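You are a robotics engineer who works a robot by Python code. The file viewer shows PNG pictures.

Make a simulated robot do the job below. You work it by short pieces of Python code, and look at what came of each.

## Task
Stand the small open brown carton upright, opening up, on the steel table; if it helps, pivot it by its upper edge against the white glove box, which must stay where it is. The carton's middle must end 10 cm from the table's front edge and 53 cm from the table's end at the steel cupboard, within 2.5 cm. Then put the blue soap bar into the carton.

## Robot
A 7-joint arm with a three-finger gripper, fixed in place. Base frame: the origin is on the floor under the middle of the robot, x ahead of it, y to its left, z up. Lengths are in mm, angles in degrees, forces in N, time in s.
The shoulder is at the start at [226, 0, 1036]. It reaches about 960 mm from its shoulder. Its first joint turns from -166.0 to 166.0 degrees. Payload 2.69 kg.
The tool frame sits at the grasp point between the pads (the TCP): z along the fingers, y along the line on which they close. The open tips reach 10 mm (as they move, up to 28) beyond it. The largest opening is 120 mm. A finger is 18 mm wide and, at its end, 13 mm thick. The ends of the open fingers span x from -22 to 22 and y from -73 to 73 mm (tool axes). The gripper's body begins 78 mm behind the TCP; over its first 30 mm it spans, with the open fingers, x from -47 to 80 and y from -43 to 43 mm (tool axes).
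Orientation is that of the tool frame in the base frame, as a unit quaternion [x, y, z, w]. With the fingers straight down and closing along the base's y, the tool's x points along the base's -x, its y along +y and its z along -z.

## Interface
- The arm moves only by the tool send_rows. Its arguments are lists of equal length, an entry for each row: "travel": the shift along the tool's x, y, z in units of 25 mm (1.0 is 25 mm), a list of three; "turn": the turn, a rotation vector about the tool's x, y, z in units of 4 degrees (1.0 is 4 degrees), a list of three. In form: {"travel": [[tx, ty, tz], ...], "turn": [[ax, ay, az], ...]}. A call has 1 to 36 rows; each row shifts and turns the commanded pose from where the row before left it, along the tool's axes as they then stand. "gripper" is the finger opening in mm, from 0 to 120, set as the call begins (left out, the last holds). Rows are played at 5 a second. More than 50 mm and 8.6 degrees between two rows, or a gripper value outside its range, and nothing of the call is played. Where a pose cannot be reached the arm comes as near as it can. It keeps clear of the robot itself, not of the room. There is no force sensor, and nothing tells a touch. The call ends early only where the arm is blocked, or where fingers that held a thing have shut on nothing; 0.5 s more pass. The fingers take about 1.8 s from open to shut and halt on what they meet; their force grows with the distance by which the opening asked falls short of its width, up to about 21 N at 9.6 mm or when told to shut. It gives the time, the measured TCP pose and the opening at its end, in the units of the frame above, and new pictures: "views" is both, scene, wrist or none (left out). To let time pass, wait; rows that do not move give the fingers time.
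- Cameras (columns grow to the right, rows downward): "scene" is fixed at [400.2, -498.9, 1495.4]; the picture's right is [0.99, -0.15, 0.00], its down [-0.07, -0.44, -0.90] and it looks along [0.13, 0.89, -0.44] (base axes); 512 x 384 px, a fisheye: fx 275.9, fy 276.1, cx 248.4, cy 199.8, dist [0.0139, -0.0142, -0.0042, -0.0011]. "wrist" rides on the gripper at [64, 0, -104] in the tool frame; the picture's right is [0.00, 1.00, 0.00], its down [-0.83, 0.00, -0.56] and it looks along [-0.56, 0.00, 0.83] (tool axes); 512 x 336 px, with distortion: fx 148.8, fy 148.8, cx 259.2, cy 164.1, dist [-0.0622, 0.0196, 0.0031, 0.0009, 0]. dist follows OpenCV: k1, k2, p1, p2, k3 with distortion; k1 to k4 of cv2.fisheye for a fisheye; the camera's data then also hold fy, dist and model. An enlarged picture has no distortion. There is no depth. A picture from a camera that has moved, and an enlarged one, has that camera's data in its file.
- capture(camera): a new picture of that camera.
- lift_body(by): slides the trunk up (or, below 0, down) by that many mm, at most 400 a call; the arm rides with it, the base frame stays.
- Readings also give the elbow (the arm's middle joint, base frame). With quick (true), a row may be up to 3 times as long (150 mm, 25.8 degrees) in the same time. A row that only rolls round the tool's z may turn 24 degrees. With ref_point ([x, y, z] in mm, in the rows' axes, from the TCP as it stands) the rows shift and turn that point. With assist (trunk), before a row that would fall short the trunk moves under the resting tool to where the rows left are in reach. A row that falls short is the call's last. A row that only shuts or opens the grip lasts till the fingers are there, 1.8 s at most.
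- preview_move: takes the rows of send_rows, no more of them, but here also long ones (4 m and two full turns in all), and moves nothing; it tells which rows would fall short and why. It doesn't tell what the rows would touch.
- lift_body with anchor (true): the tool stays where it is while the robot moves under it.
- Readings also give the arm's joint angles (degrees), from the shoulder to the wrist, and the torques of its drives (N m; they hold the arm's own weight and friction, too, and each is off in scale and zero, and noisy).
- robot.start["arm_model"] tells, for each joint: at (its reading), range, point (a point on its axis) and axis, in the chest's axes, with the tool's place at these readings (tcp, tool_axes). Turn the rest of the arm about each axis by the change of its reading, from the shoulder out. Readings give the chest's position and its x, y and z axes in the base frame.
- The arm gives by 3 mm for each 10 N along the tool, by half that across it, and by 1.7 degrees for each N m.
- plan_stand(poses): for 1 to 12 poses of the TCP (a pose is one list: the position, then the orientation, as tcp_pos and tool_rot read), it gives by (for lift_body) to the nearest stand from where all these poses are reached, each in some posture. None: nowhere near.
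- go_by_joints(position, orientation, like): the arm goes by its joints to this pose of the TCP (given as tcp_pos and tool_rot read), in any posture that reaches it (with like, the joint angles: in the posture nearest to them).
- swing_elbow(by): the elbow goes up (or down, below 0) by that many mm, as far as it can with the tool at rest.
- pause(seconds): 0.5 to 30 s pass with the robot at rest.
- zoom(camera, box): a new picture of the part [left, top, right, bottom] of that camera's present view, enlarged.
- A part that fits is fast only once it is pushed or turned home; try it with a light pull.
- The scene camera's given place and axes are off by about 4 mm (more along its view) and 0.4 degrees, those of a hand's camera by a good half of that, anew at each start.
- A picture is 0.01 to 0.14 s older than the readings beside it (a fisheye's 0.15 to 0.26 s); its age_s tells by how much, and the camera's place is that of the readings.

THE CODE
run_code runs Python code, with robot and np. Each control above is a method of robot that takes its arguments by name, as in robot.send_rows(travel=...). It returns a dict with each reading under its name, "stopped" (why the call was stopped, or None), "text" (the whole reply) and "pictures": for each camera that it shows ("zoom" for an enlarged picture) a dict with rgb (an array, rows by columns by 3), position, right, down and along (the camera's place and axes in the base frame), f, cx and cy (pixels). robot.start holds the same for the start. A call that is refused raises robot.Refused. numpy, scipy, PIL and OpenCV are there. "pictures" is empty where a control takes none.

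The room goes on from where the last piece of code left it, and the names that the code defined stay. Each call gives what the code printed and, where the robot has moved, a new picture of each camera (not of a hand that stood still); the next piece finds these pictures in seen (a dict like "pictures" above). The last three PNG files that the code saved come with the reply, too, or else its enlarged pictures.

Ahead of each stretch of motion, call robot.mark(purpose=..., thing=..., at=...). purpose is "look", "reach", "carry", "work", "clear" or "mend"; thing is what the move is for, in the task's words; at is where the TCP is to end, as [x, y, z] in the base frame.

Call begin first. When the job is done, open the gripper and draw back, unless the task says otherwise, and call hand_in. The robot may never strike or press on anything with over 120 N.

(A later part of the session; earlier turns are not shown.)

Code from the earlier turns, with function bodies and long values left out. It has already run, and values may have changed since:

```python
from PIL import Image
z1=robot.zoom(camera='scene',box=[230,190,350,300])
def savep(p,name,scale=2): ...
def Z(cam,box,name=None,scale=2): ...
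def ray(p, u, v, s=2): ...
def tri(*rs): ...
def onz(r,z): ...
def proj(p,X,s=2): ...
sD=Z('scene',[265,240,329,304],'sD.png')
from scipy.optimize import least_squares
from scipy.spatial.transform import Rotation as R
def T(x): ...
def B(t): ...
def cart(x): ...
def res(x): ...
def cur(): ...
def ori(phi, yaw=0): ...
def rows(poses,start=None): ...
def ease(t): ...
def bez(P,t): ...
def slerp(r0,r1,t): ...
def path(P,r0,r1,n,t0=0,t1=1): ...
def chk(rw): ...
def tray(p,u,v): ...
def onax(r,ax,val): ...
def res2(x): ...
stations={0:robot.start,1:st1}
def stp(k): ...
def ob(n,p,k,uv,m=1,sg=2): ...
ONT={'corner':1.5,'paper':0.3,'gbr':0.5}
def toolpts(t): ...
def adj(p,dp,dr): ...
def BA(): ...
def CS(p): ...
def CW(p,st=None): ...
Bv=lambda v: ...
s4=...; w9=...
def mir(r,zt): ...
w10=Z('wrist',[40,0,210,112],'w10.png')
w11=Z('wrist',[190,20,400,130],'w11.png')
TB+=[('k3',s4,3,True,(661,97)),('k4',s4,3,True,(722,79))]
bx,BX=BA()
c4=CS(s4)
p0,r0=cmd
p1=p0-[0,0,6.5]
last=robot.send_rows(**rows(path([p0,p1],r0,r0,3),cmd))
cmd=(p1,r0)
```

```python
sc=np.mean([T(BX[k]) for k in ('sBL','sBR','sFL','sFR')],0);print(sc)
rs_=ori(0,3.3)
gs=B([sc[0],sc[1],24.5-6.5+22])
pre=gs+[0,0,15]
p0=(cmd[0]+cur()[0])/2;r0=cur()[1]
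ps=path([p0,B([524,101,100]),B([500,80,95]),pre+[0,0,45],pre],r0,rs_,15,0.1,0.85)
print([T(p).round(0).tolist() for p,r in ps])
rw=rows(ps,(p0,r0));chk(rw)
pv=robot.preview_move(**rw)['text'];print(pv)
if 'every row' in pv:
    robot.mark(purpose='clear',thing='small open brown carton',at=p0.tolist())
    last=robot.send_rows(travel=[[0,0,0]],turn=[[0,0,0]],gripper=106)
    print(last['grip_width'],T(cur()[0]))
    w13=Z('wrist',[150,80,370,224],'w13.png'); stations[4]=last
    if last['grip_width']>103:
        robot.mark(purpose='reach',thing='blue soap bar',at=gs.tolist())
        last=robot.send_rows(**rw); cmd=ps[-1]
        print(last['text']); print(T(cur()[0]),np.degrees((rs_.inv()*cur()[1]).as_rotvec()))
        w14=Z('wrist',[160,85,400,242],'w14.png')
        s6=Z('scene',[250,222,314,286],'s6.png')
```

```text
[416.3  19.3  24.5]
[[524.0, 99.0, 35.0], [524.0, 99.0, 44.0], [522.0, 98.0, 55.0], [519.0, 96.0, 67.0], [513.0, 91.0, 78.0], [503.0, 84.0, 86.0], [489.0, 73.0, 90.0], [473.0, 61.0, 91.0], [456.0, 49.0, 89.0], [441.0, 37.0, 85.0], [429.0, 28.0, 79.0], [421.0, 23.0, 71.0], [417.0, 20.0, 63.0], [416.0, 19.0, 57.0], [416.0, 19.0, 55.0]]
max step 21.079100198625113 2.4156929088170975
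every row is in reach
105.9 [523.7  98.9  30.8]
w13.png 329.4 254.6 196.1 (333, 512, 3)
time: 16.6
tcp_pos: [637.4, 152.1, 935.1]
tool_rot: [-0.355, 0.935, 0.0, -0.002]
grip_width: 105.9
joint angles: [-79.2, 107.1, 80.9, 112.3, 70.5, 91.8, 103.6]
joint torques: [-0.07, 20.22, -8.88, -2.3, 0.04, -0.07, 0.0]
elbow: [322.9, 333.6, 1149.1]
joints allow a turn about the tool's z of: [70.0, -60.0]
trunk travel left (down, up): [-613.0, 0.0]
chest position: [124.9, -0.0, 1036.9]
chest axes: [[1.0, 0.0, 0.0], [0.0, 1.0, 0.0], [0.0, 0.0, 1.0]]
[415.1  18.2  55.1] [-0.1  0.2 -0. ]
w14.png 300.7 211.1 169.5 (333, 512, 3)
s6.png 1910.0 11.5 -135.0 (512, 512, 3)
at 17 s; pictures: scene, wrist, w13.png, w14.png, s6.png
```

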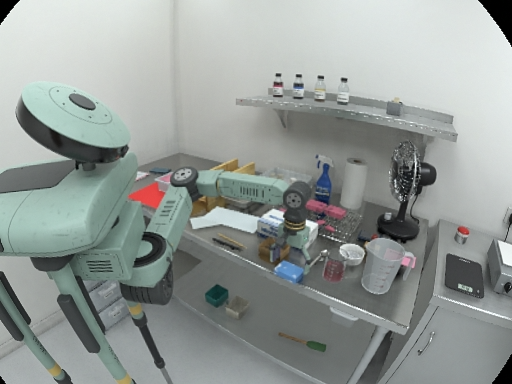

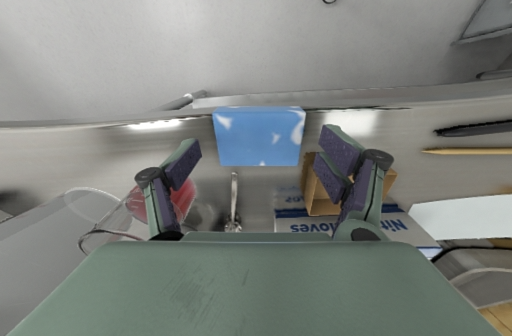

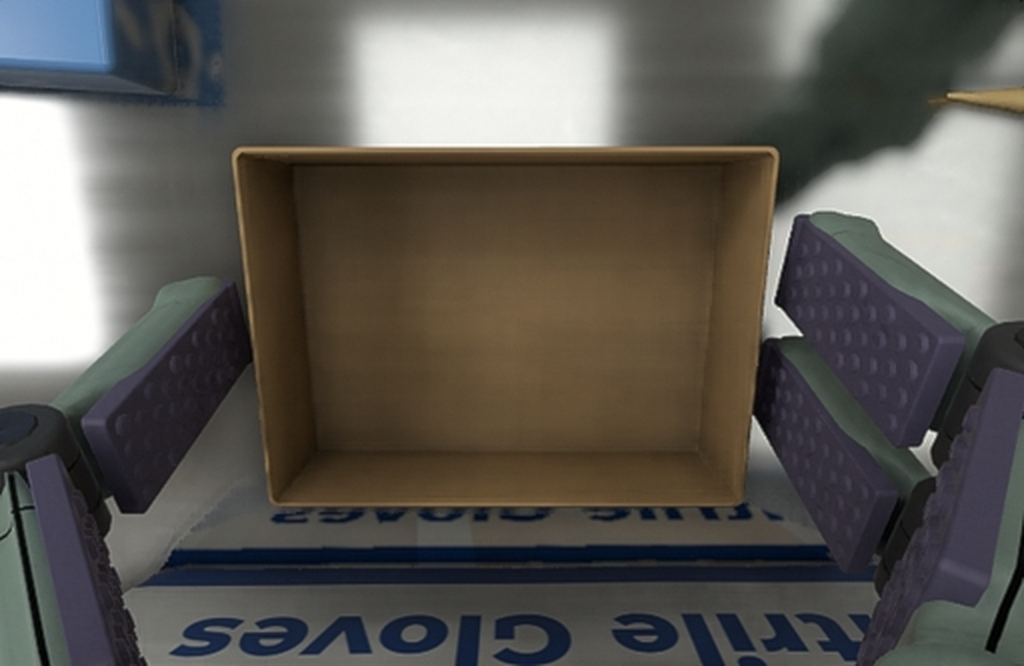

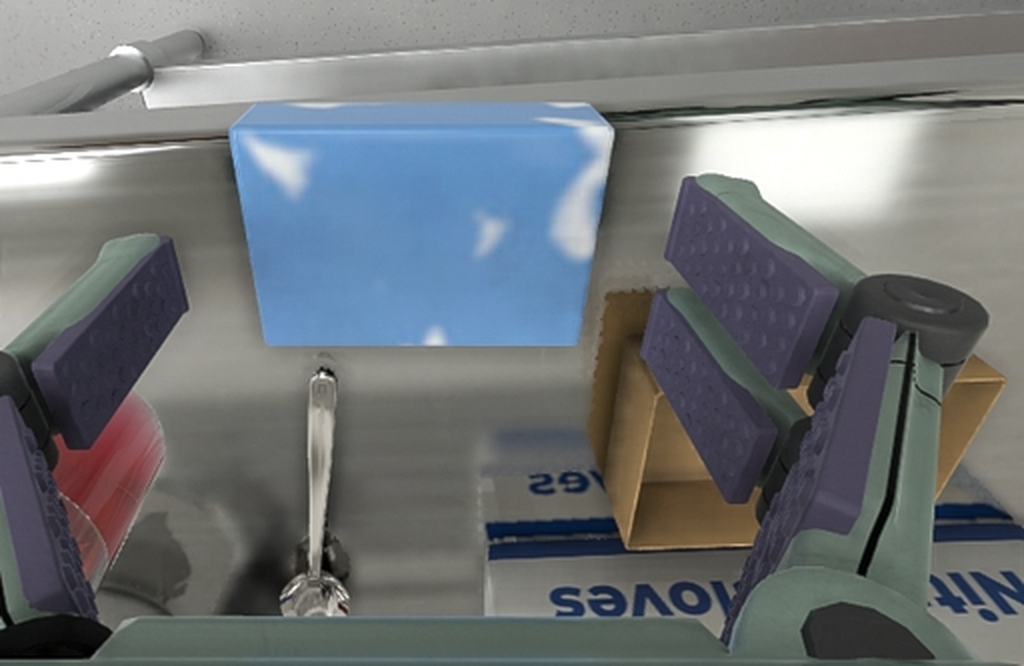

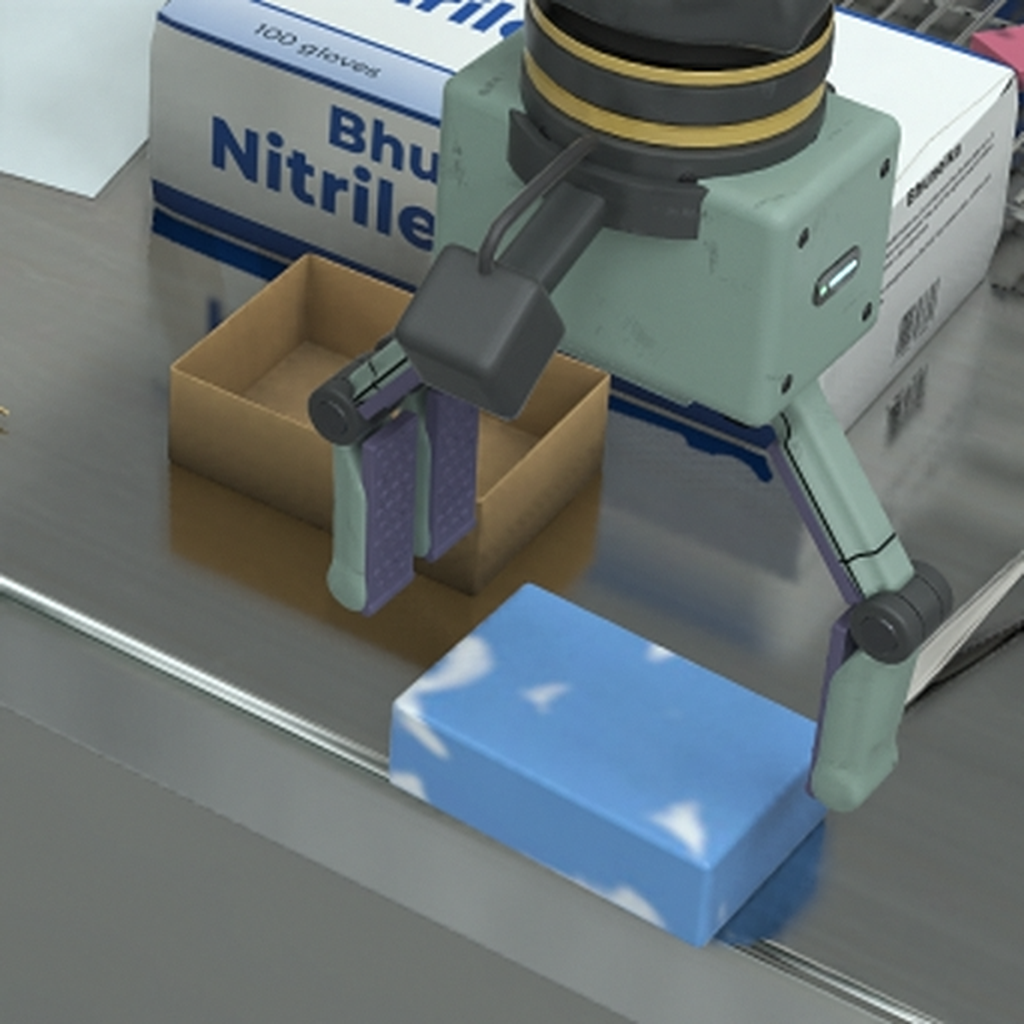

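```python
stations[5]=last
for n,q in [('sFR',(230,130)),('sFL',(613,128)),('sBL',(578,345)),('sBR',(265,346))]: ob(n,w14,5,q,sg=2.5)
ob('sbFR',w14,5,(254,103));ob('sbFL',w14,5,(589,103));ob('sbFR',sD,None,(471,669));ob('sbFL',sD,None,(159,503));ob('sbFL',w10,3,(860,214),sg=4)
ONT.update(sbFR=.7,sbFL=.7)
for n,q,q2 in [('uFR',(233,148),(479,501)),('uFL',(778,147),(171,369)),('uBL',(744,505),(308,254)),('uBR',(270,505),(610,375))]:
    ob(n,w13,4,q);ob(n,s6,None,q2,sg=3)
ob('uFL',w14,5,(1006,378));ob('uBR',w14,5,(626,550))
ob('pencil',w13,4,(946,96))
TB+=[('k1',s6,5,True,(803,237)),('k2',s6,5,True,(885,167)),('k3',s6,5,True,(787,384)),('k4',s6,5,True,(867,312))]
bx,BX=BA()
P,r=cur()
print('soap in tool',[r.inv().apply(BX[k]-P) for k in ('sFR','sFL','sBL','sBR')])
print([onax(tray(CW(w14),*q),1,-53) for q in [(171,238),(189,307)]],[onax(tray(CW(w14),*q),1,53) for q in [(684,177),(640,355)]])
print('tips scene',[r.inv().apply(tri(ray(CW(w14),*q),ray(CS(s6),*q2))[0]-P) for q,q2 in [((684,177),(372,614)),((640,355),(476,527))]])
```

```text
scene [ 0.22 -4.52  2.79 -0.23 -0.16  0.05] wrist [-1.03  1.25 -0.07  0.23 -0.01  0.24] zt 880.8922459633349 tool [   8.75    7.52   12.93  -40.28   17.08 -128.77  -92.57] st [ 0.21 -0.09 -0.33 -0.08 -0.04  0.01 -0.33 -0.21  0.42 -0.02 -0.08 -0.05 -0.09  0.17  0.07 -0.01  0.02 -0.   -0.28 -0.75 -0.08 -0.05  0.11 -0.06
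  0.17  0.57  0.26  0.08 -0.   -0.03  0.27  0.23 -0.38  0.    0.    0.01]
[-0.2 -0.1 -0.7  0.8 -0.1  0.1 -0.5 -0.3  0.  -0.5  0.   0.6  0.2 -0.8  0.2  0.5  0.1  0.2  0.6  0.3  0.4 -0.5 -0.6  0.3  0.5 -0.1  1.1  0.3  1.4
  1.1  1.  -0.3 -0.6  0.  -0.1 -0.5 -0.4 -0.6 -0.3 -0.2  0.3 -0.3 -0.3 -1.2  0.1  0.1 -0.  -0.5 -0.2 -0.4 -0.1  0.9 -0.1  0.8  0.   0.1  0.2 -0.
 -0.3 -0.3 -0.3  0.8 -0.6 -0.  -0.8 -0.6  0.4  0.3  0.   0.3 -0.6  0.4  0.2  0.2 -0.7 -0.4 -0.9 -0.9 -0.1 -0.3 -0.2  0.   0.7 -0.4  0.3 -0.3  0.4
  0.  -0.6  0.8  0.2 -0.2 -0.3 -0.1 -0.7 -0.7  0.8 -0.5 -0.  -0.1  0.3  0.2 -0.3 -0.8  0.2  0.4  0.2 -0.1  0.3  0.3  0.   0.   0.1 -0.2  0.6 -0.1
 -0.1 -0.5  0.1 -0.2  0.3  0.3 -0.6  0.1  0.3 -0.6  0.1  0.7 -0.   0.7 -0.3  1.1 -0.1  0.6  0.2 -0.3 -0.   0.  -0.1  0.  -0.2  0.1 -0.1 -0.5 -0.1
  0.1 -0.3 -0.1 -0.1  0.1 -0.  -0.8  0.1 -0.3 -0.1 -0.8  0.9  0.4  0.1  0.2  0.1 -0.1 -0.   0.1 -0.2  0.2 -0.   0.1 -0.1  0.7 -0.3  0.2 -0.6  0.1
  0.  -0.4  0.3 -0.3 -0.2 -0.2 -0.   0.2  0.4  0.4  0.5  1.9  0.5 -0.7 -0.2  0.4  0.2 -0.1  0.1  0.1 -0.2  0.2  0.2  0.2 -0.4 -0.1 -0.5 -0.1 -0.
  0.1  0.2  0.  -0.6  0.1  0.1 -0.4  0.1 -1.1  0.7 -0.7 -0.4  0.1 -0.5  0.6 -0.   0.9 -0.1  0.9  0.4 -0.2 -0.7 -0.6 -0.3  0.  -0.7 -0.4  0.8 -0.2
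 -0.6 -0.4 -0.2  0.3  0.1 -0.1  0.2 -0.  -0.6 -1.5 -0.2 -0.4  1.  -0.5  0.3  1.1  0.5  0.6 -0.  -0.3  0.5  0.5 -0.8  0.   0.   0.1 -0.5 -0.1  0.
  1.2  0.4]
cBL [595.1 104.3  12.3]
cBR [502.8 104.9  12.4]
cTL [595.6 129.2  73.3]
cTR [503.2 129.7  73.5]
corner [-6.2 -0.8  0.1]
gbr [434.9 161.2   0.9]
gtbl [642.7 274.4  65.4]
gtfl [643.9 161.   63.2]
gtfr [435.3 160.7  64.1]
paper [658.4 151.4   0.9]
pen [618.6  28.7   5.7]
pencil [613.5  50.1   4.1]
sBL [456.3  49.2  25. ]
sBR [372.7  44.3  25.3]
sFL [459.4  -7.5  25.1]
sFR [376.2 -11.9  25.1]
sbFL [459.5  -7.3   1.2]
sbFR [375.9 -12.    1.7]
uBL [571.2 128.5  29.3]
uBR [477.8 127.5  31.3]
uFL [570.   61.8  30.8]
uFR [478.1  61.8  30.9]
soap in tool [array([ 27.7, -40.6,  30.1]), array([28.1, 42.7, 30.1]), array([-28.7,  42.8,  30. ]), array([-28.6, -40.9,  29.6])]
[array([  8.8, -53. ,  15.5]), array([ -8.7, -53. ,  16. ])] [array([23.6, 53. , 12.6]), array([-19.4,  53. ,  12.5])]
tips scene [array([23.5, 53.1, 13. ]), array([-21.5,  54.3,  15.4])]
at 17 s; pictures: none, as the robot has not moved
```

```python
p0,r0=cur()
p1=p0+r0.apply([-0.4,0.5,14.8])
robot.mark(purpose='reach',thing='blue soap bar',at=p1.tolist())
last=robot.send_rows(**rows(path([p0,p1],r0,r0,4)),gripper=94)
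print(T(cur()[0]),last['grip_width'],last['stopped'])
pa=cur()[0]
last=robot.send_rows(travel=[[0,0,0]],turn=[[0,0,0]],gripper=77)
print(T(cur()[0]),last['grip_width'],last['stopped'])
cmd=((p1+pa+cur()[0])/3,cur()[1])
w15=Z('wrist',[170,95,350,213],'w15.png'); st15=last
s7=Z('scene',[250,222,314,286],'s7.png')
```

```text
[415.6  19.8  39.1] 94.1 None
[415.6  19.8  39.2] 85.4 None
w15.png 406.4 254.1 196.4 (333, 512, 3)
s7.png 1910.0 11.5 -135.0 (512, 512, 3)
at 19 s; pictures: scene, wrist, w15.png, s7.png
```

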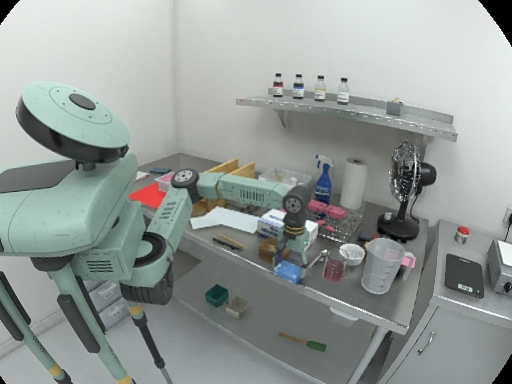

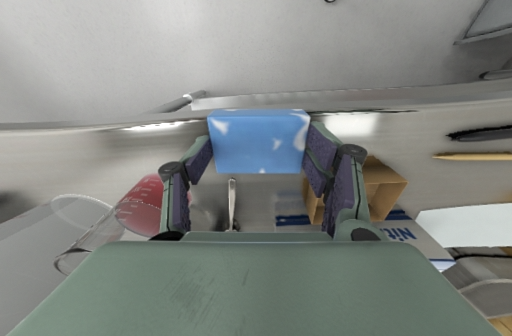

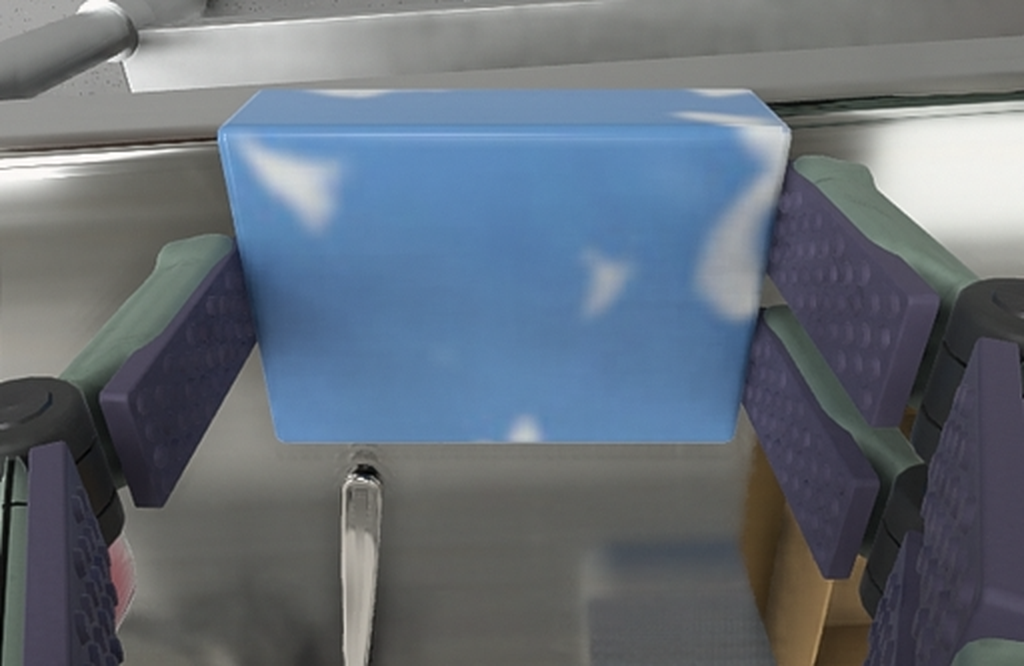

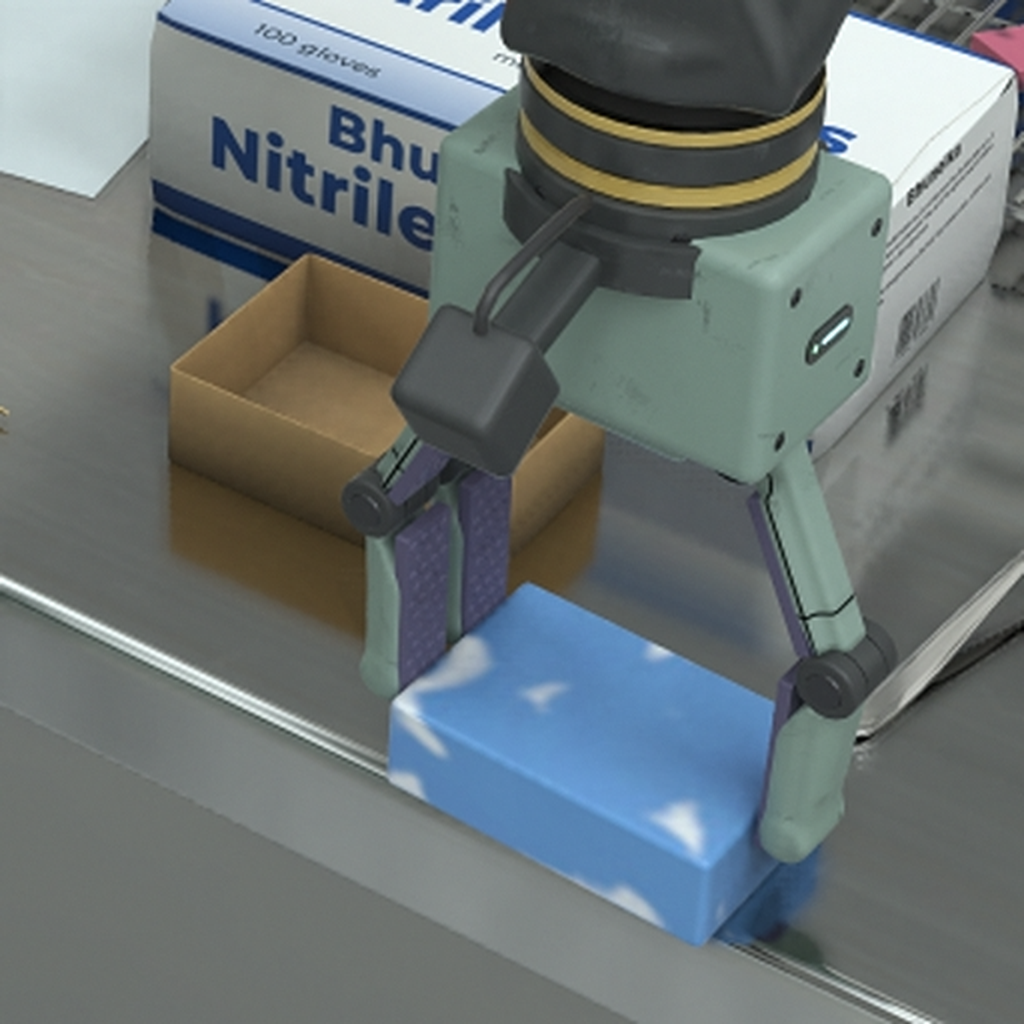

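```python
sp=np.array([onax(tray(CW(w15),*q),2,14.4) for q in [(219,132),(791,130),(735,442),(277,443)]]);print(sp,sp.mean(0))
uc=np.mean([T(BX[k]) for k in ('uBL','uBR','uFL','uFR')],0);print(uc)
p0,r0=cmd
r1=ori(0,0.0)
hov=B([uc[0],uc[1],76])-r1.apply([sp.mean(0)[0],sp.mean(0)[1],0])
ps=path([p0,p0+[0,0,65],p0+[0,0,62],hov+[0,0,25],hov+[0,0,20],hov],r0,r1,17,0.2,0.85)
print([(T(p)-T(p0)).round(0).tolist() for p,r in ps])
rw=rows(ps,(p0,r0));chk(rw)
pv=robot.preview_move(**rw)['text'];print(pv)
if 'every row' in pv:
    robot.mark(purpose='carry',thing='blue soap bar',at=(hov-[0,0,21]).tolist())
    last=robot.send_rows(**rw); cmd=ps[-1]
    print(last['text']); print(T(cur()[0]),np.degrees((r1.inv()*cur()[1]).as_rotvec()))
    w16=Z('wrist',[170,85,350,203],'w16.png')
    s8=Z('scene',[245,212,309,276],'s8.png')
```

```text
[[ 30.9 -41.1  14.4]
 [ 31.4  41.7  14.4]
 [-24.9  42.3  14.4]
 [-25.5 -41.5  14.4]] [ 3.   0.3 14.4]
[524.3  94.9  30.6]
[[0.0, 0.0, 3.0], [0.0, 0.0, 11.0], [1.0, 0.0, 23.0], [2.0, 2.0, 34.0], [7.0, 5.0, 44.0], [16.0, 11.0, 51.0], [29.0, 21.0, 56.0], [45.0, 33.0, 58.0], [63.0, 46.0, 59.0], [80.0, 58.0, 57.0], [93.0, 67.0, 55.0], [101.0, 73.0, 52.0], [106.0, 77.0, 48.0], [108.0, 78.0, 44.0], [108.0, 78.0, 40.0], [108.0, 78.0, 37.0], [108.0, 78.0, 36.0]]
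max step 21.993192881329232 0.44475735644306785
every row is in reach
time: 22.4
tcp_pos: [616.1, 287.0, 954.5]
tool_rot: [-0.381, 0.924, 0.001, -0.001]
grip_width: 85.4
joint angles: [-89.3, 104.9, 79.1, 101.9, 73.1, 97.3, 120.1]
joint torques: [0.28, 24.42, -10.39, -2.52, -0.08, 0.08, 0.05]
elbow: [264.4, 345.1, 1138.0]
joints allow a turn about the tool's z of: [50.0, -70.0]
trunk travel left (down, up): [-613.0, 0.0]
chest position: [125.0, -0.0, 1036.9]
chest axes: [[1.0, 0.0, -0.0001], [0.0, 1.0, 0.0], [0.0001, 0.0, 1.0]]
[525.7  98.3  74.5] [-0.1  0.1  0.1]
w16.png 405.1 254.2 224.7 (333, 512, 3)
s8.png 1910.0 49.2 -60.9 (512, 512, 3)
at 22 s; pictures: scene, wrist, w16.png, s8.png
```

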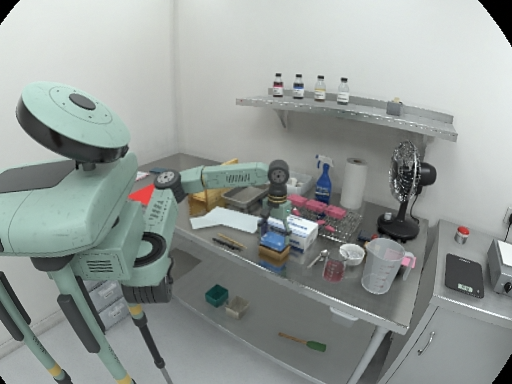

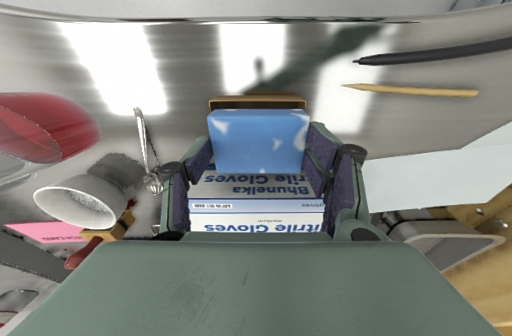

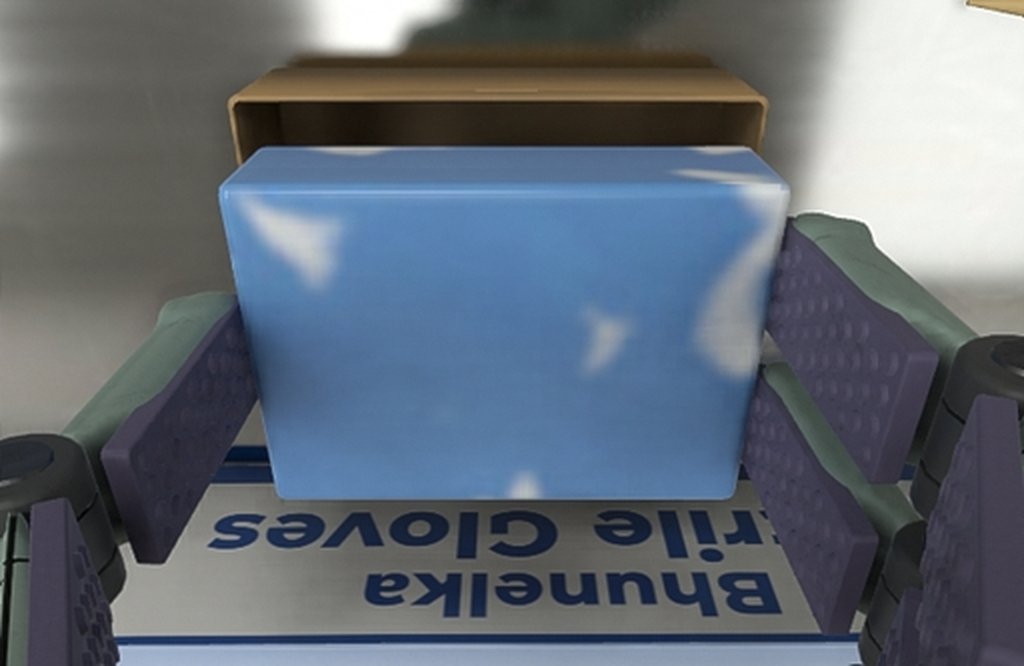

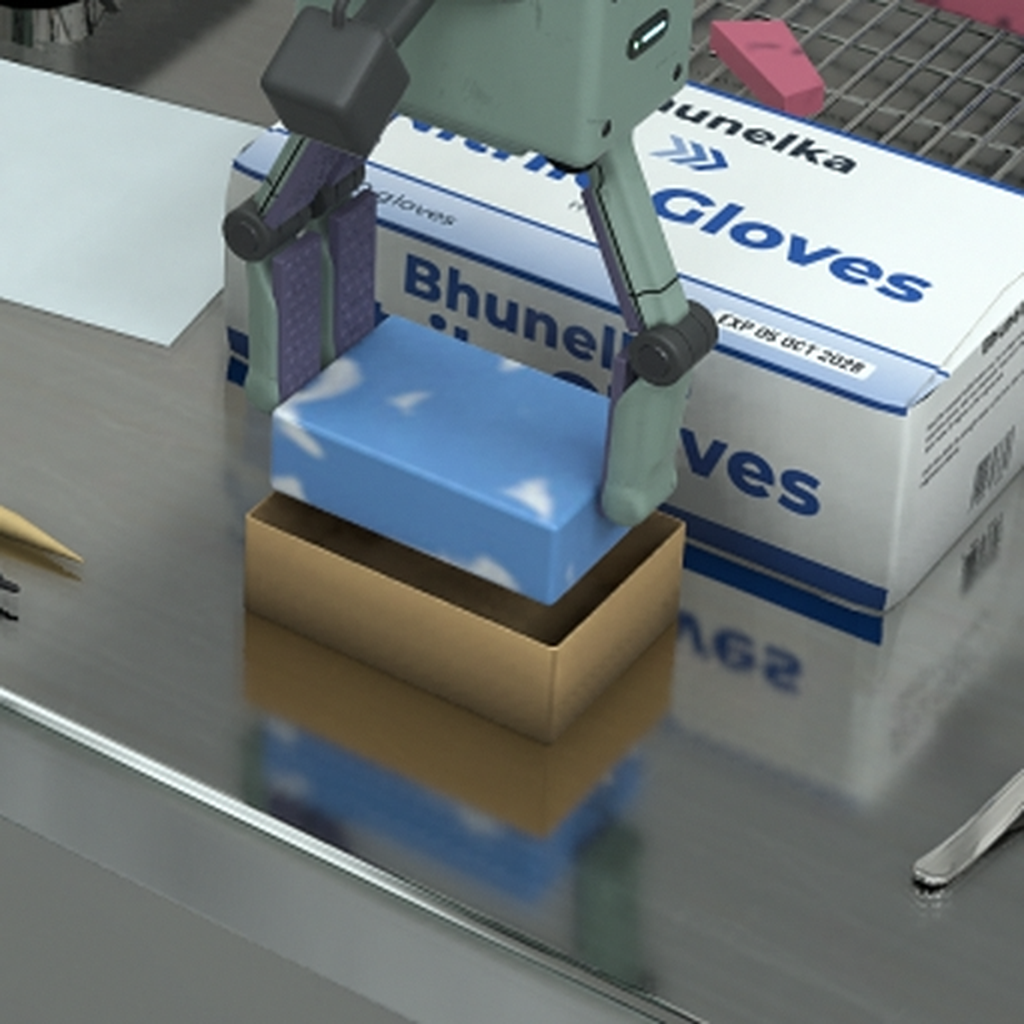

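```python
cw=CW(w16);cs=CS(s8)
for n,q,q2 in [('rimFR',(228,101),(555,649)),('rimFL',(769,101),(246,514)),('botFR',(277,68),(549,744)),('botFL',(724,68),(245,609)),('soapbFR',(259,147),(550,605)),('soapbFL',(751,147),(272,488)),('soaptFR',(220,190),(554,527)),('soaptFL',(790,188),(273,412)),('soaptBL',(735,498),(392,314))]:
    x,e=tri(ray(cw,*q),ray(cs,*q2));print(n,T(x),e)
print('wrist rim',[T(onz(ray(cw,*q),880+30.8)) for q in [(228,101),(769,101)]],'soap',[T(onz(ray(cw,*q),880+36.2)) for q in [(259,147),(751,147)]])
print('scene rim',[T(onz(ray(cs,*q),880+30.8)) for q in [(555,649),(246,514),(686,523)]],'soap',[T(onz(ray(cs,*q),880+37)) for q in [(550,605),(272,488)]])
s9=Z('scene',[262,225,292,255],'s9.png')
im=Image.fromarray(s8['rgb']).crop((240,200,368,328)).resize((1024,1024),Image.BICUBIC);im.save('s8c.png')
P,r=cur()
for e in (20,22,24):
    print(e,((proj(cs,[P+r.apply(v) for v in ([9,-42.7,e],[9,-55,e],[-9,-55,e])])-[480,400])*4).round())
```

```text
rimFR [478.3  63.2  30.1] [0.3, 0.3]
rimFL [571.5  63.5  29.8] [0.3, 0.3]
botFR [479.   63.2   0. ] [0.6, 0.6]
botFL [570.3  62.6   0.4] [0.1, 0.1]
soapbFR [484.2  69.5  36.9] [0.0, 0.0]
soapbFL [567.9  69.7  36. ] [0.3, 0.3]
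soaptFR [484.4  69.8  60.2] [0.3, 0.3]
soaptFL [568.1  69.9  59.4] [0.1, 0.1]
soaptBL [569.3 128.2  58.4] [0.1, 0.1]
wrist rim [array([478.2,  63.3,  30.8]), array([571.5,  63.2,  30.8])] soap [array([483.9,  69.7,  36.2]), array([568.1,  69.5,  36.2])]
scene rim [array([478. ,  62.1,  30.8]), array([570.5,  62.4,  30.8]), array([477.5, 127.4,  30.8])] soap [array([484.1,  69.3,  37. ]), array([566.8,  68.6,  37. ])]
s9.png 1910.0 54.6 -26.7 (512, 512, 3)
20 [[473. 442.]
 [647. 513.]
 [790. 376.]]
22 [[471. 468.]
 [645. 540.]
 [787. 402.]]
24 [[469. 494.]
 [642. 566.]
 [785. 429.]]
at 22 s; pictures: s9.png, s8c.png
```

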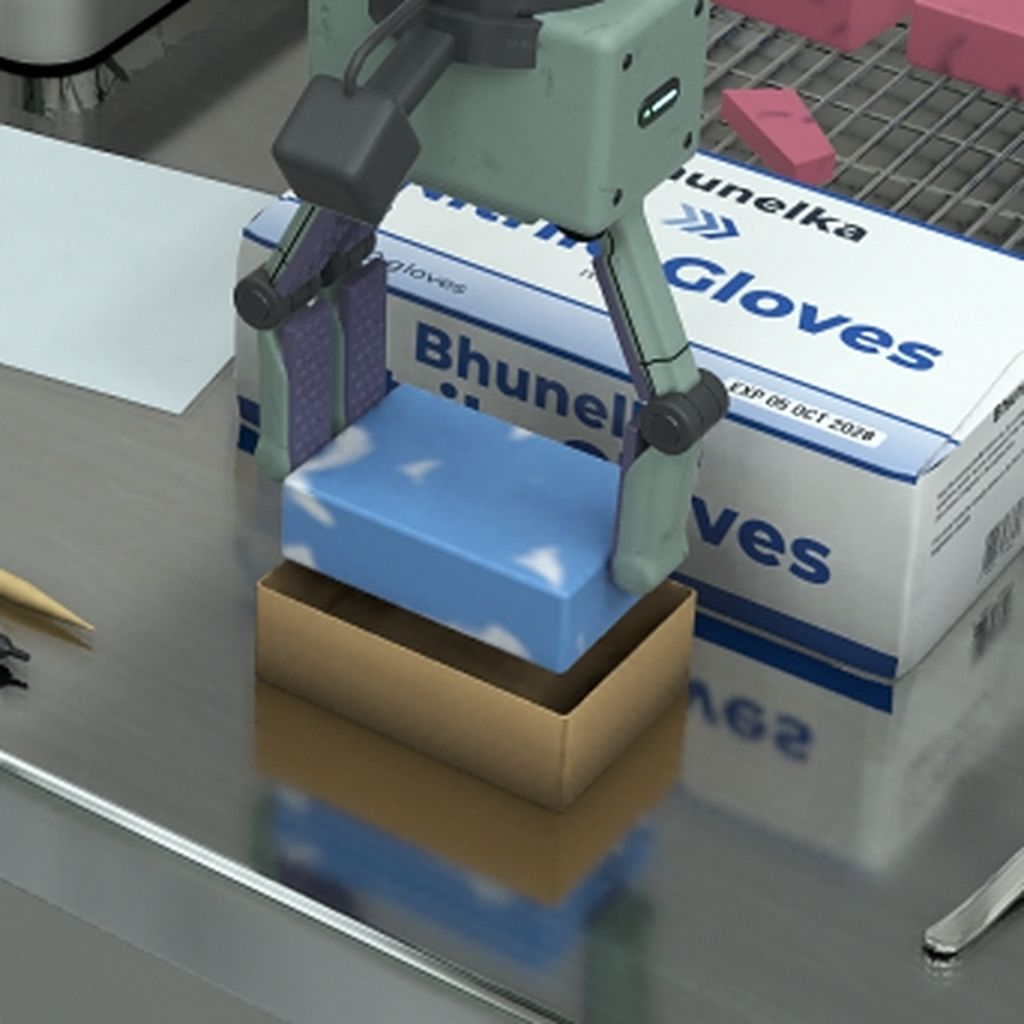

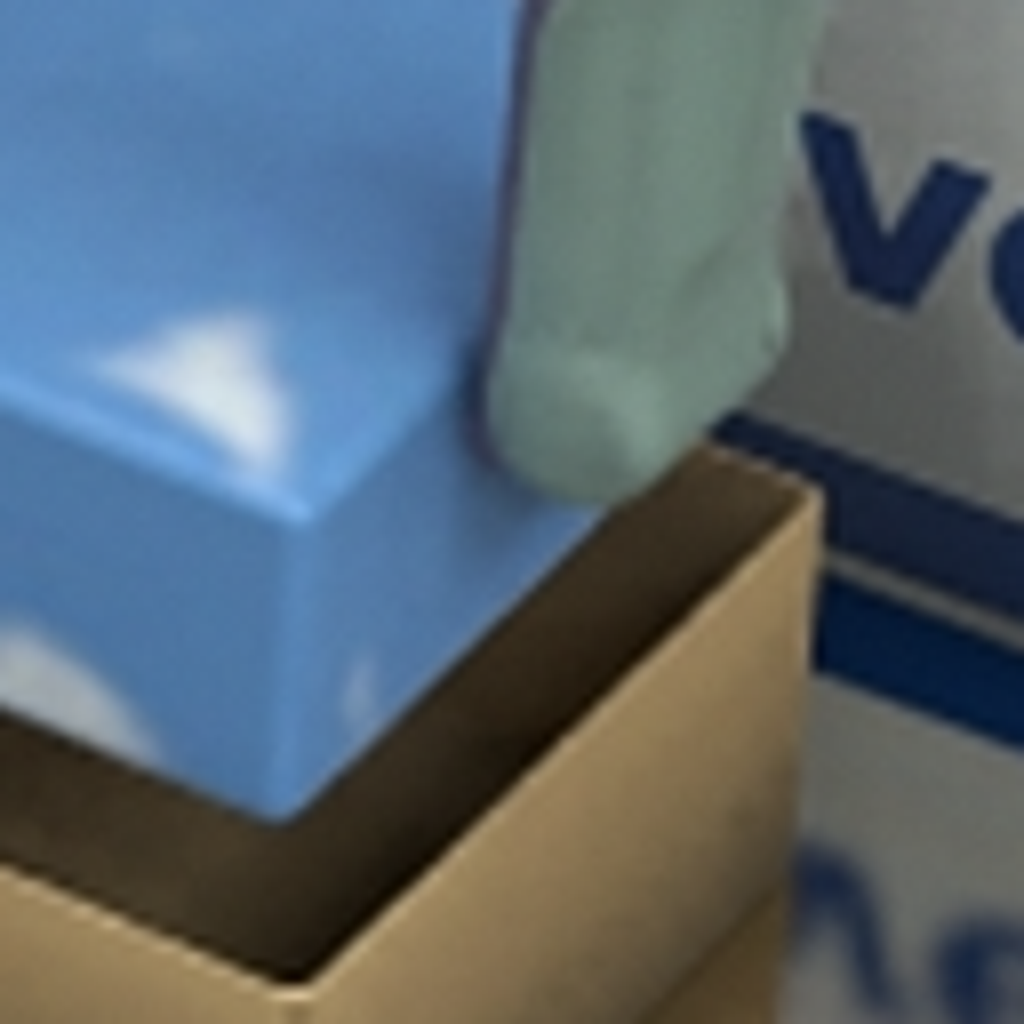

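```python
p0,r0=cur()
p1=p0+Bv([-1.1,-1.5,-21])
robot.mark(purpose='carry',thing='blue soap bar',at=p1.tolist())
last=robot.send_rows(**rows(path([p0,p0+Bv([-1.1,-1.5,-4]),p0+Bv([-1.1,-1.5,-12]),p1],r0,r0,7)))
print(T(cur()[0]),last['grip_width'],last['stopped'])
w17=Z('wrist',[170,85,350,203],'w17.png')
s10=Z('scene',[245,212,309,276],'s10.png')
```

```text
[523.6  98.   53.6] 85.4 None
w17.png 405.1 254.2 224.7 (333, 512, 3)
s10.png 1910.0 49.2 -60.9 (512, 512, 3)
at 24 s; pictures: scene, wrist, w17.png, s10.png
```

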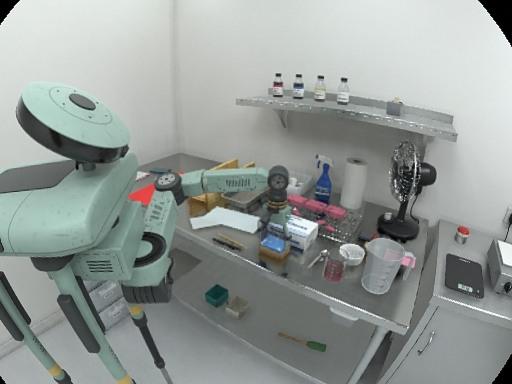

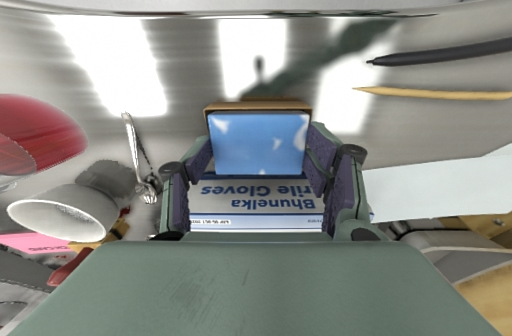

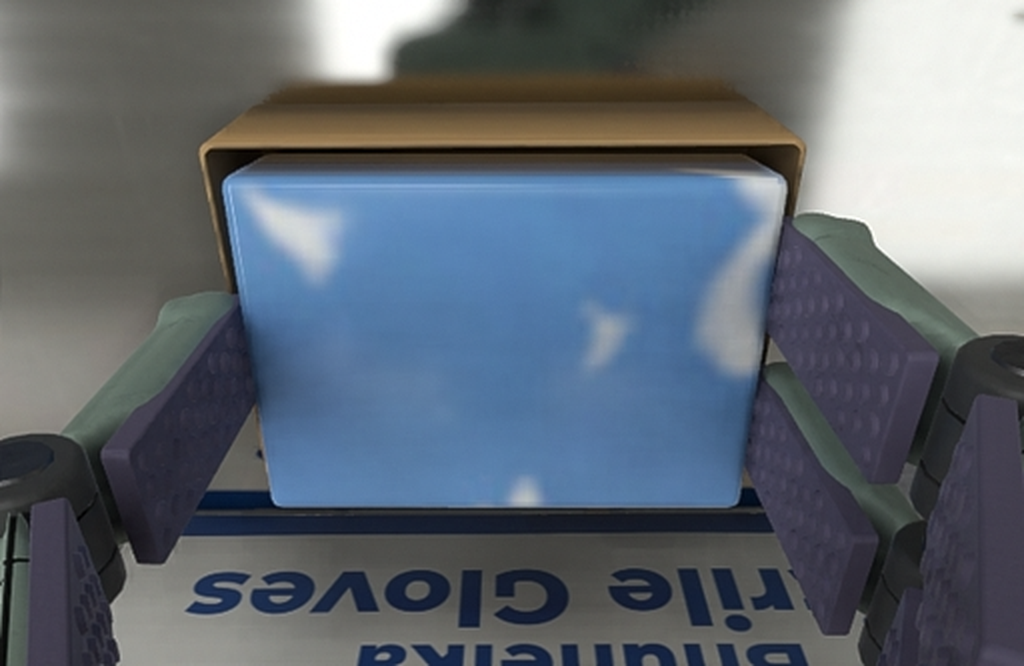

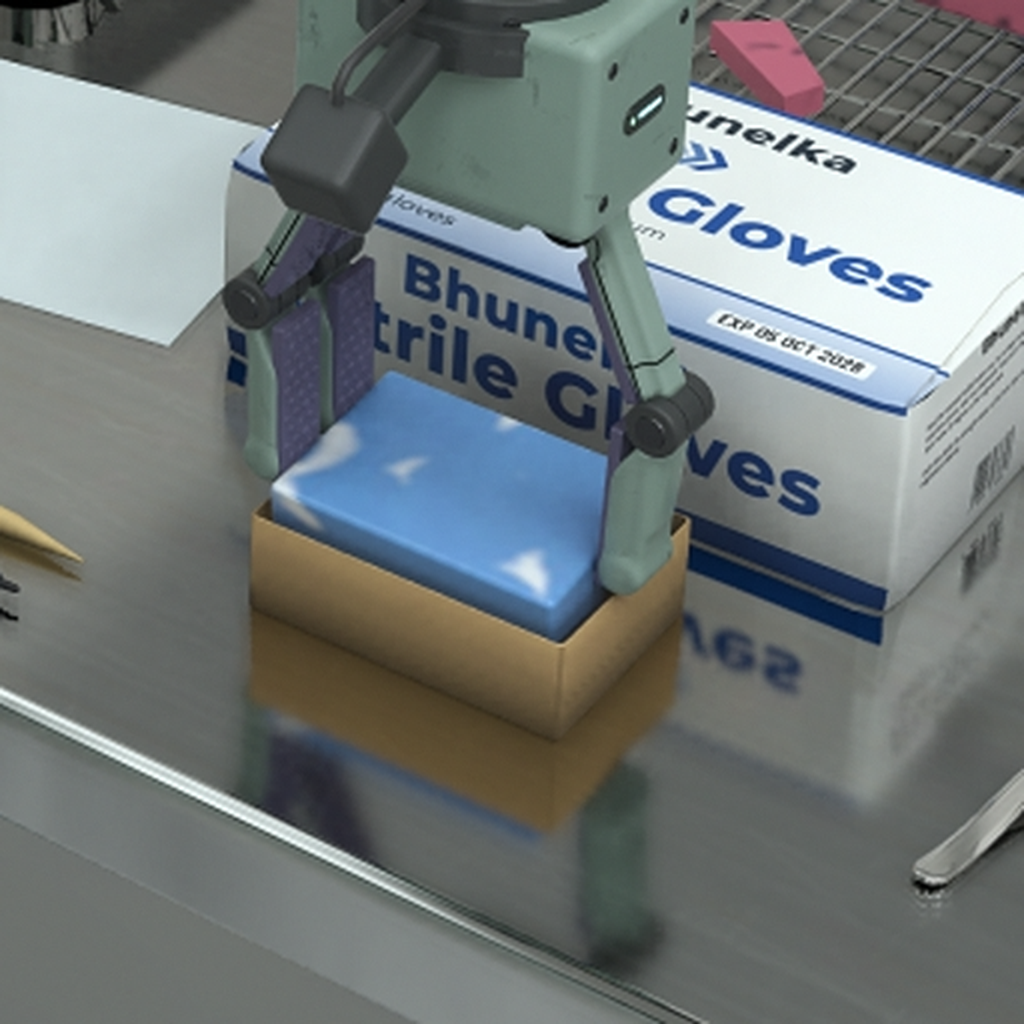

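```python
cw=CW(w17);cs=CS(s10)
for n,q,q2 in [('rimFR',(199,148),(561,645)),('rimFL',(806,147),(252,511)),('soaptFR',(222,182),(551,601)),('soaptFL',(787,180),(273,485)),('soaptBL',(740,506),(391,370))]:
    x,e=tri(ray(cw,*q),ray(cs,*q2));print(n,T(x),e)
def soapf(x):
    Rm=ori(0)*R.from_rotvec(np.radians(x[3:6]));c=B(x[:3])
    return lambda i,j,k:c+Rm.apply([28.2*i,41.8*j,24*k])
def rsoap(x):
    f=soapf(x)
    return np.concatenate([proj(cw,f(*i))[0]-q for i,q in [((1,-1,0),(222,182)),((1,1,0),(787,180)),((-1,1,0),(740,506)),((-1,-1,0),(273,507))]]+[(proj(cs,f(*i))[0]-q)*.5 for i,q in [((1,-1,0),(551,601)),((1,1,0),(273,485)),((-1,1,0),(391,370))]])
s_=least_squares(rsoap,[524,95,39,0,0,0]);print(s_.x,s_.fun)
f=soapf(s_.x);print([T(f(i,j,1)) for i in(1,-1) for j in (1,-1)])
print('scene rim',[T(onz(ray(cs,*q),880+30.3)) for q in [(561,645),(252,511),(691,519)]])
```

```text
rimFR [477.9  64.9  30.4] [0.1, 0.1]
rimFL [570.6  64.8  30.4] [0.3, 0.3]
soaptFR [483.3  67.8  39.4] [0.2, 0.2]
soaptFL [565.9  67.3  39.1] [0.2, 0.2]
soaptBL [567.  124.6  43.3] [0.4, 0.4]
[524.9  95.8  41.2   0.3  -6.1  -0.2] [-0.8 -0.1  1.1  0.2 -1.4  0.2  0.8  0.8  0.1  1.9 -1.2  0.9 -1.2 -0.1]
[array([566.5,  70.1,  14.2]), array([482.9,  70.4,  14.6]), array([566.7, 126.2,  20.2]), array([483.1, 126.5,  20.5])]
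scene rim [array([477.9,  64.9,  30.3]), array([570.4,  65. ,  30.3]), array([477.6, 130.3,  30.3])]
at 24 s; pictures: none, as the robot has not moved
```

```python
robot.mark(purpose='clear',thing='blue soap bar',at=cur()[0].tolist())
last=robot.send_rows(travel=[[0,0,0]],turn=[[0,0,0]],gripper=98)
print(T(cur()[0]),last['grip_width'],last['stopped'])
w18=Z('wrist',[170,85,350,203],'w18.png')
s11=Z('scene',[245,212,309,276],'s11.png')
```

```text
[523.8  97.8  54.1] 97.7 None
w18.png 405.1 254.2 224.7 (333, 512, 3)
s11.png 1910.0 49.2 -60.9 (512, 512, 3)
at 25 s; pictures: scene, wrist, w18.png, s11.png
```

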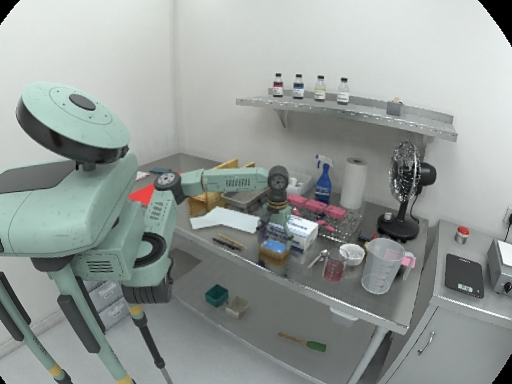

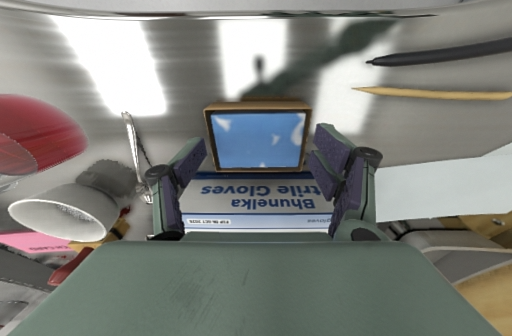

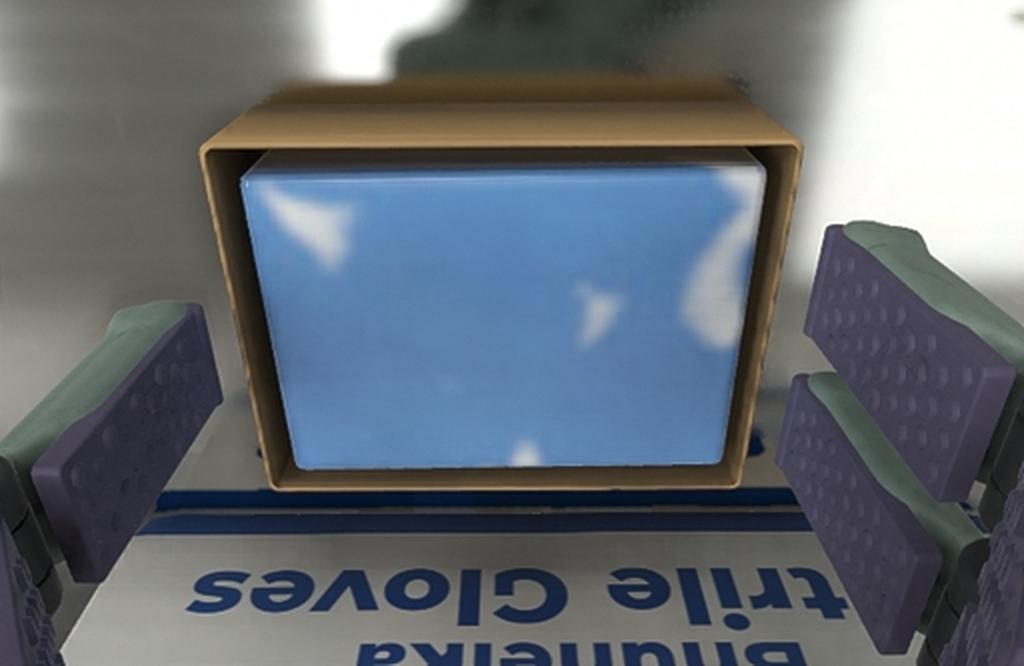

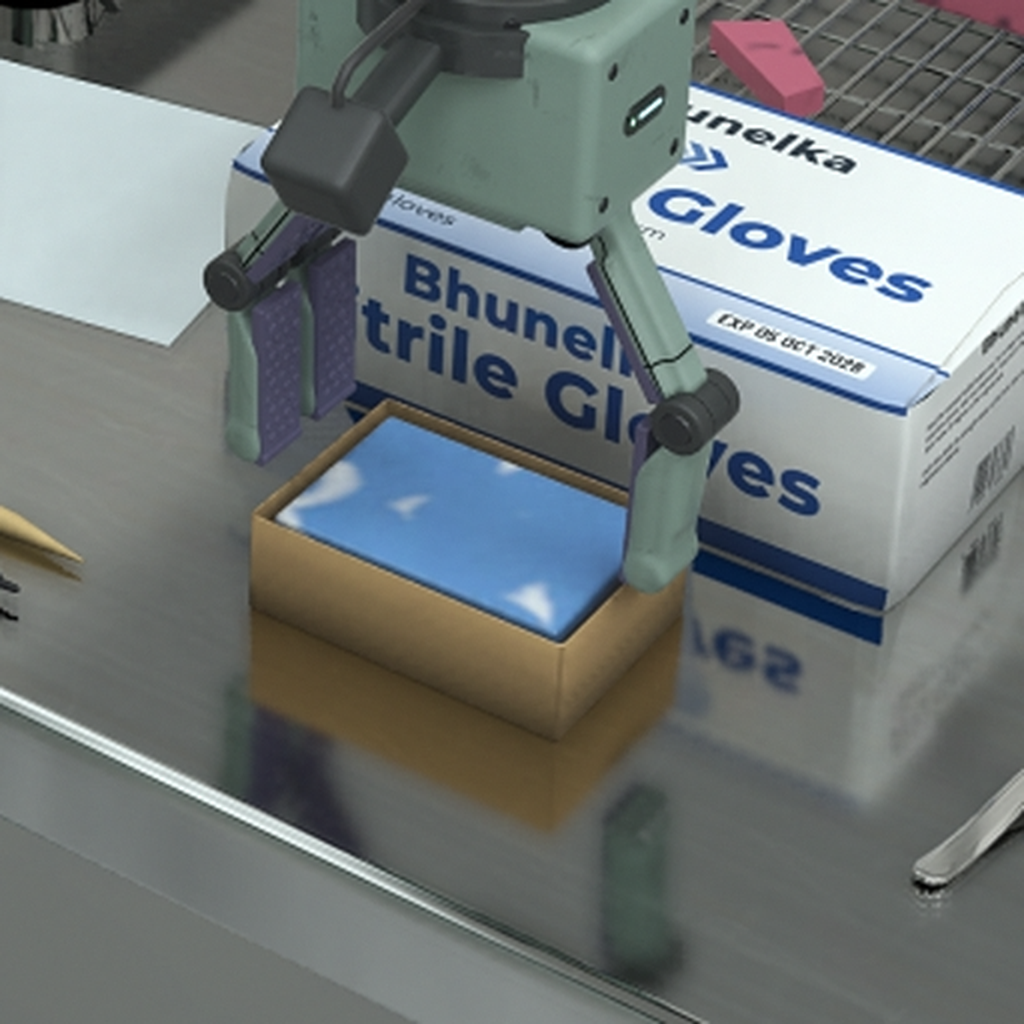

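```python
cw=CW(w18);cs=CS(s11)
rim=np.array([T(onz(ray(cw,*q),880+30.6)) for q in [(199,148),(804,143),(740,490),(271,492)]]);print(rim,rim.mean(0))
for n,q,q2 in [('soapFL',(767,167),(276,518)),('soapBL',(722,464),(394,416)),('soapFR',(240,178),(556,637))]:
    x,e=tri(ray(cw,*q),ray(cs,*q2));print(n,T(x),e)
p0,r0=cur()
p1=p0+Bv([0,-60,140])
rw=rows(path([p0,p0+[0,0,80],p1],r0,r0,9));chk(rw)
pv=robot.preview_move(**rw)['text'];print(pv)
if 'every row' in pv:
    robot.mark(purpose='clear',thing='blue soap bar',at=p1.tolist())
    last=robot.send_rows(**rw,gripper=120)
    print(T(cur()[0]),last['grip_width'],last['stopped'])
    s12=Z('scene',[230,190,350,300],'s12.png')
    w19=Z('wrist',[0,60,300,230],'w19.png')
    a=z1['pictures']['zoom']['rgb'];Image.fromarray(np.hstack([a,s12['rgb']])).save('cmp.png')
print('from front',rim.mean(0)[1]+4.7,'from end',rim.mean(0)[0]+7)
```

```text
[[477.8  64.9  30.6]
 [570.8  64.   30.6]
 [571.6 130.3  30.6]
 [478.1 131.   30.6]] [524.6  97.6  30.6]
soapFL [565.9  68.4  28.2] [0.6, 0.6]
soapBL [567.8 127.5  26.5] [0.9, 0.9]
soapFR [482.3  70.3  27.5] [0.0, 0.0]
max step 25.281412791288616 0.0
every row is in reach
[523.1  37.4 194.9] 119.6 None
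s12.png 1082.2 75.1 60.6 (512, 512, 3)
w19.png 250.8 440.9 202.1 (333, 512, 3)
from front 102.2503727893958 from end 531.5624102336849
at 27 s; pictures: scene, wrist, s12.png, w19.png, cmp.png
```

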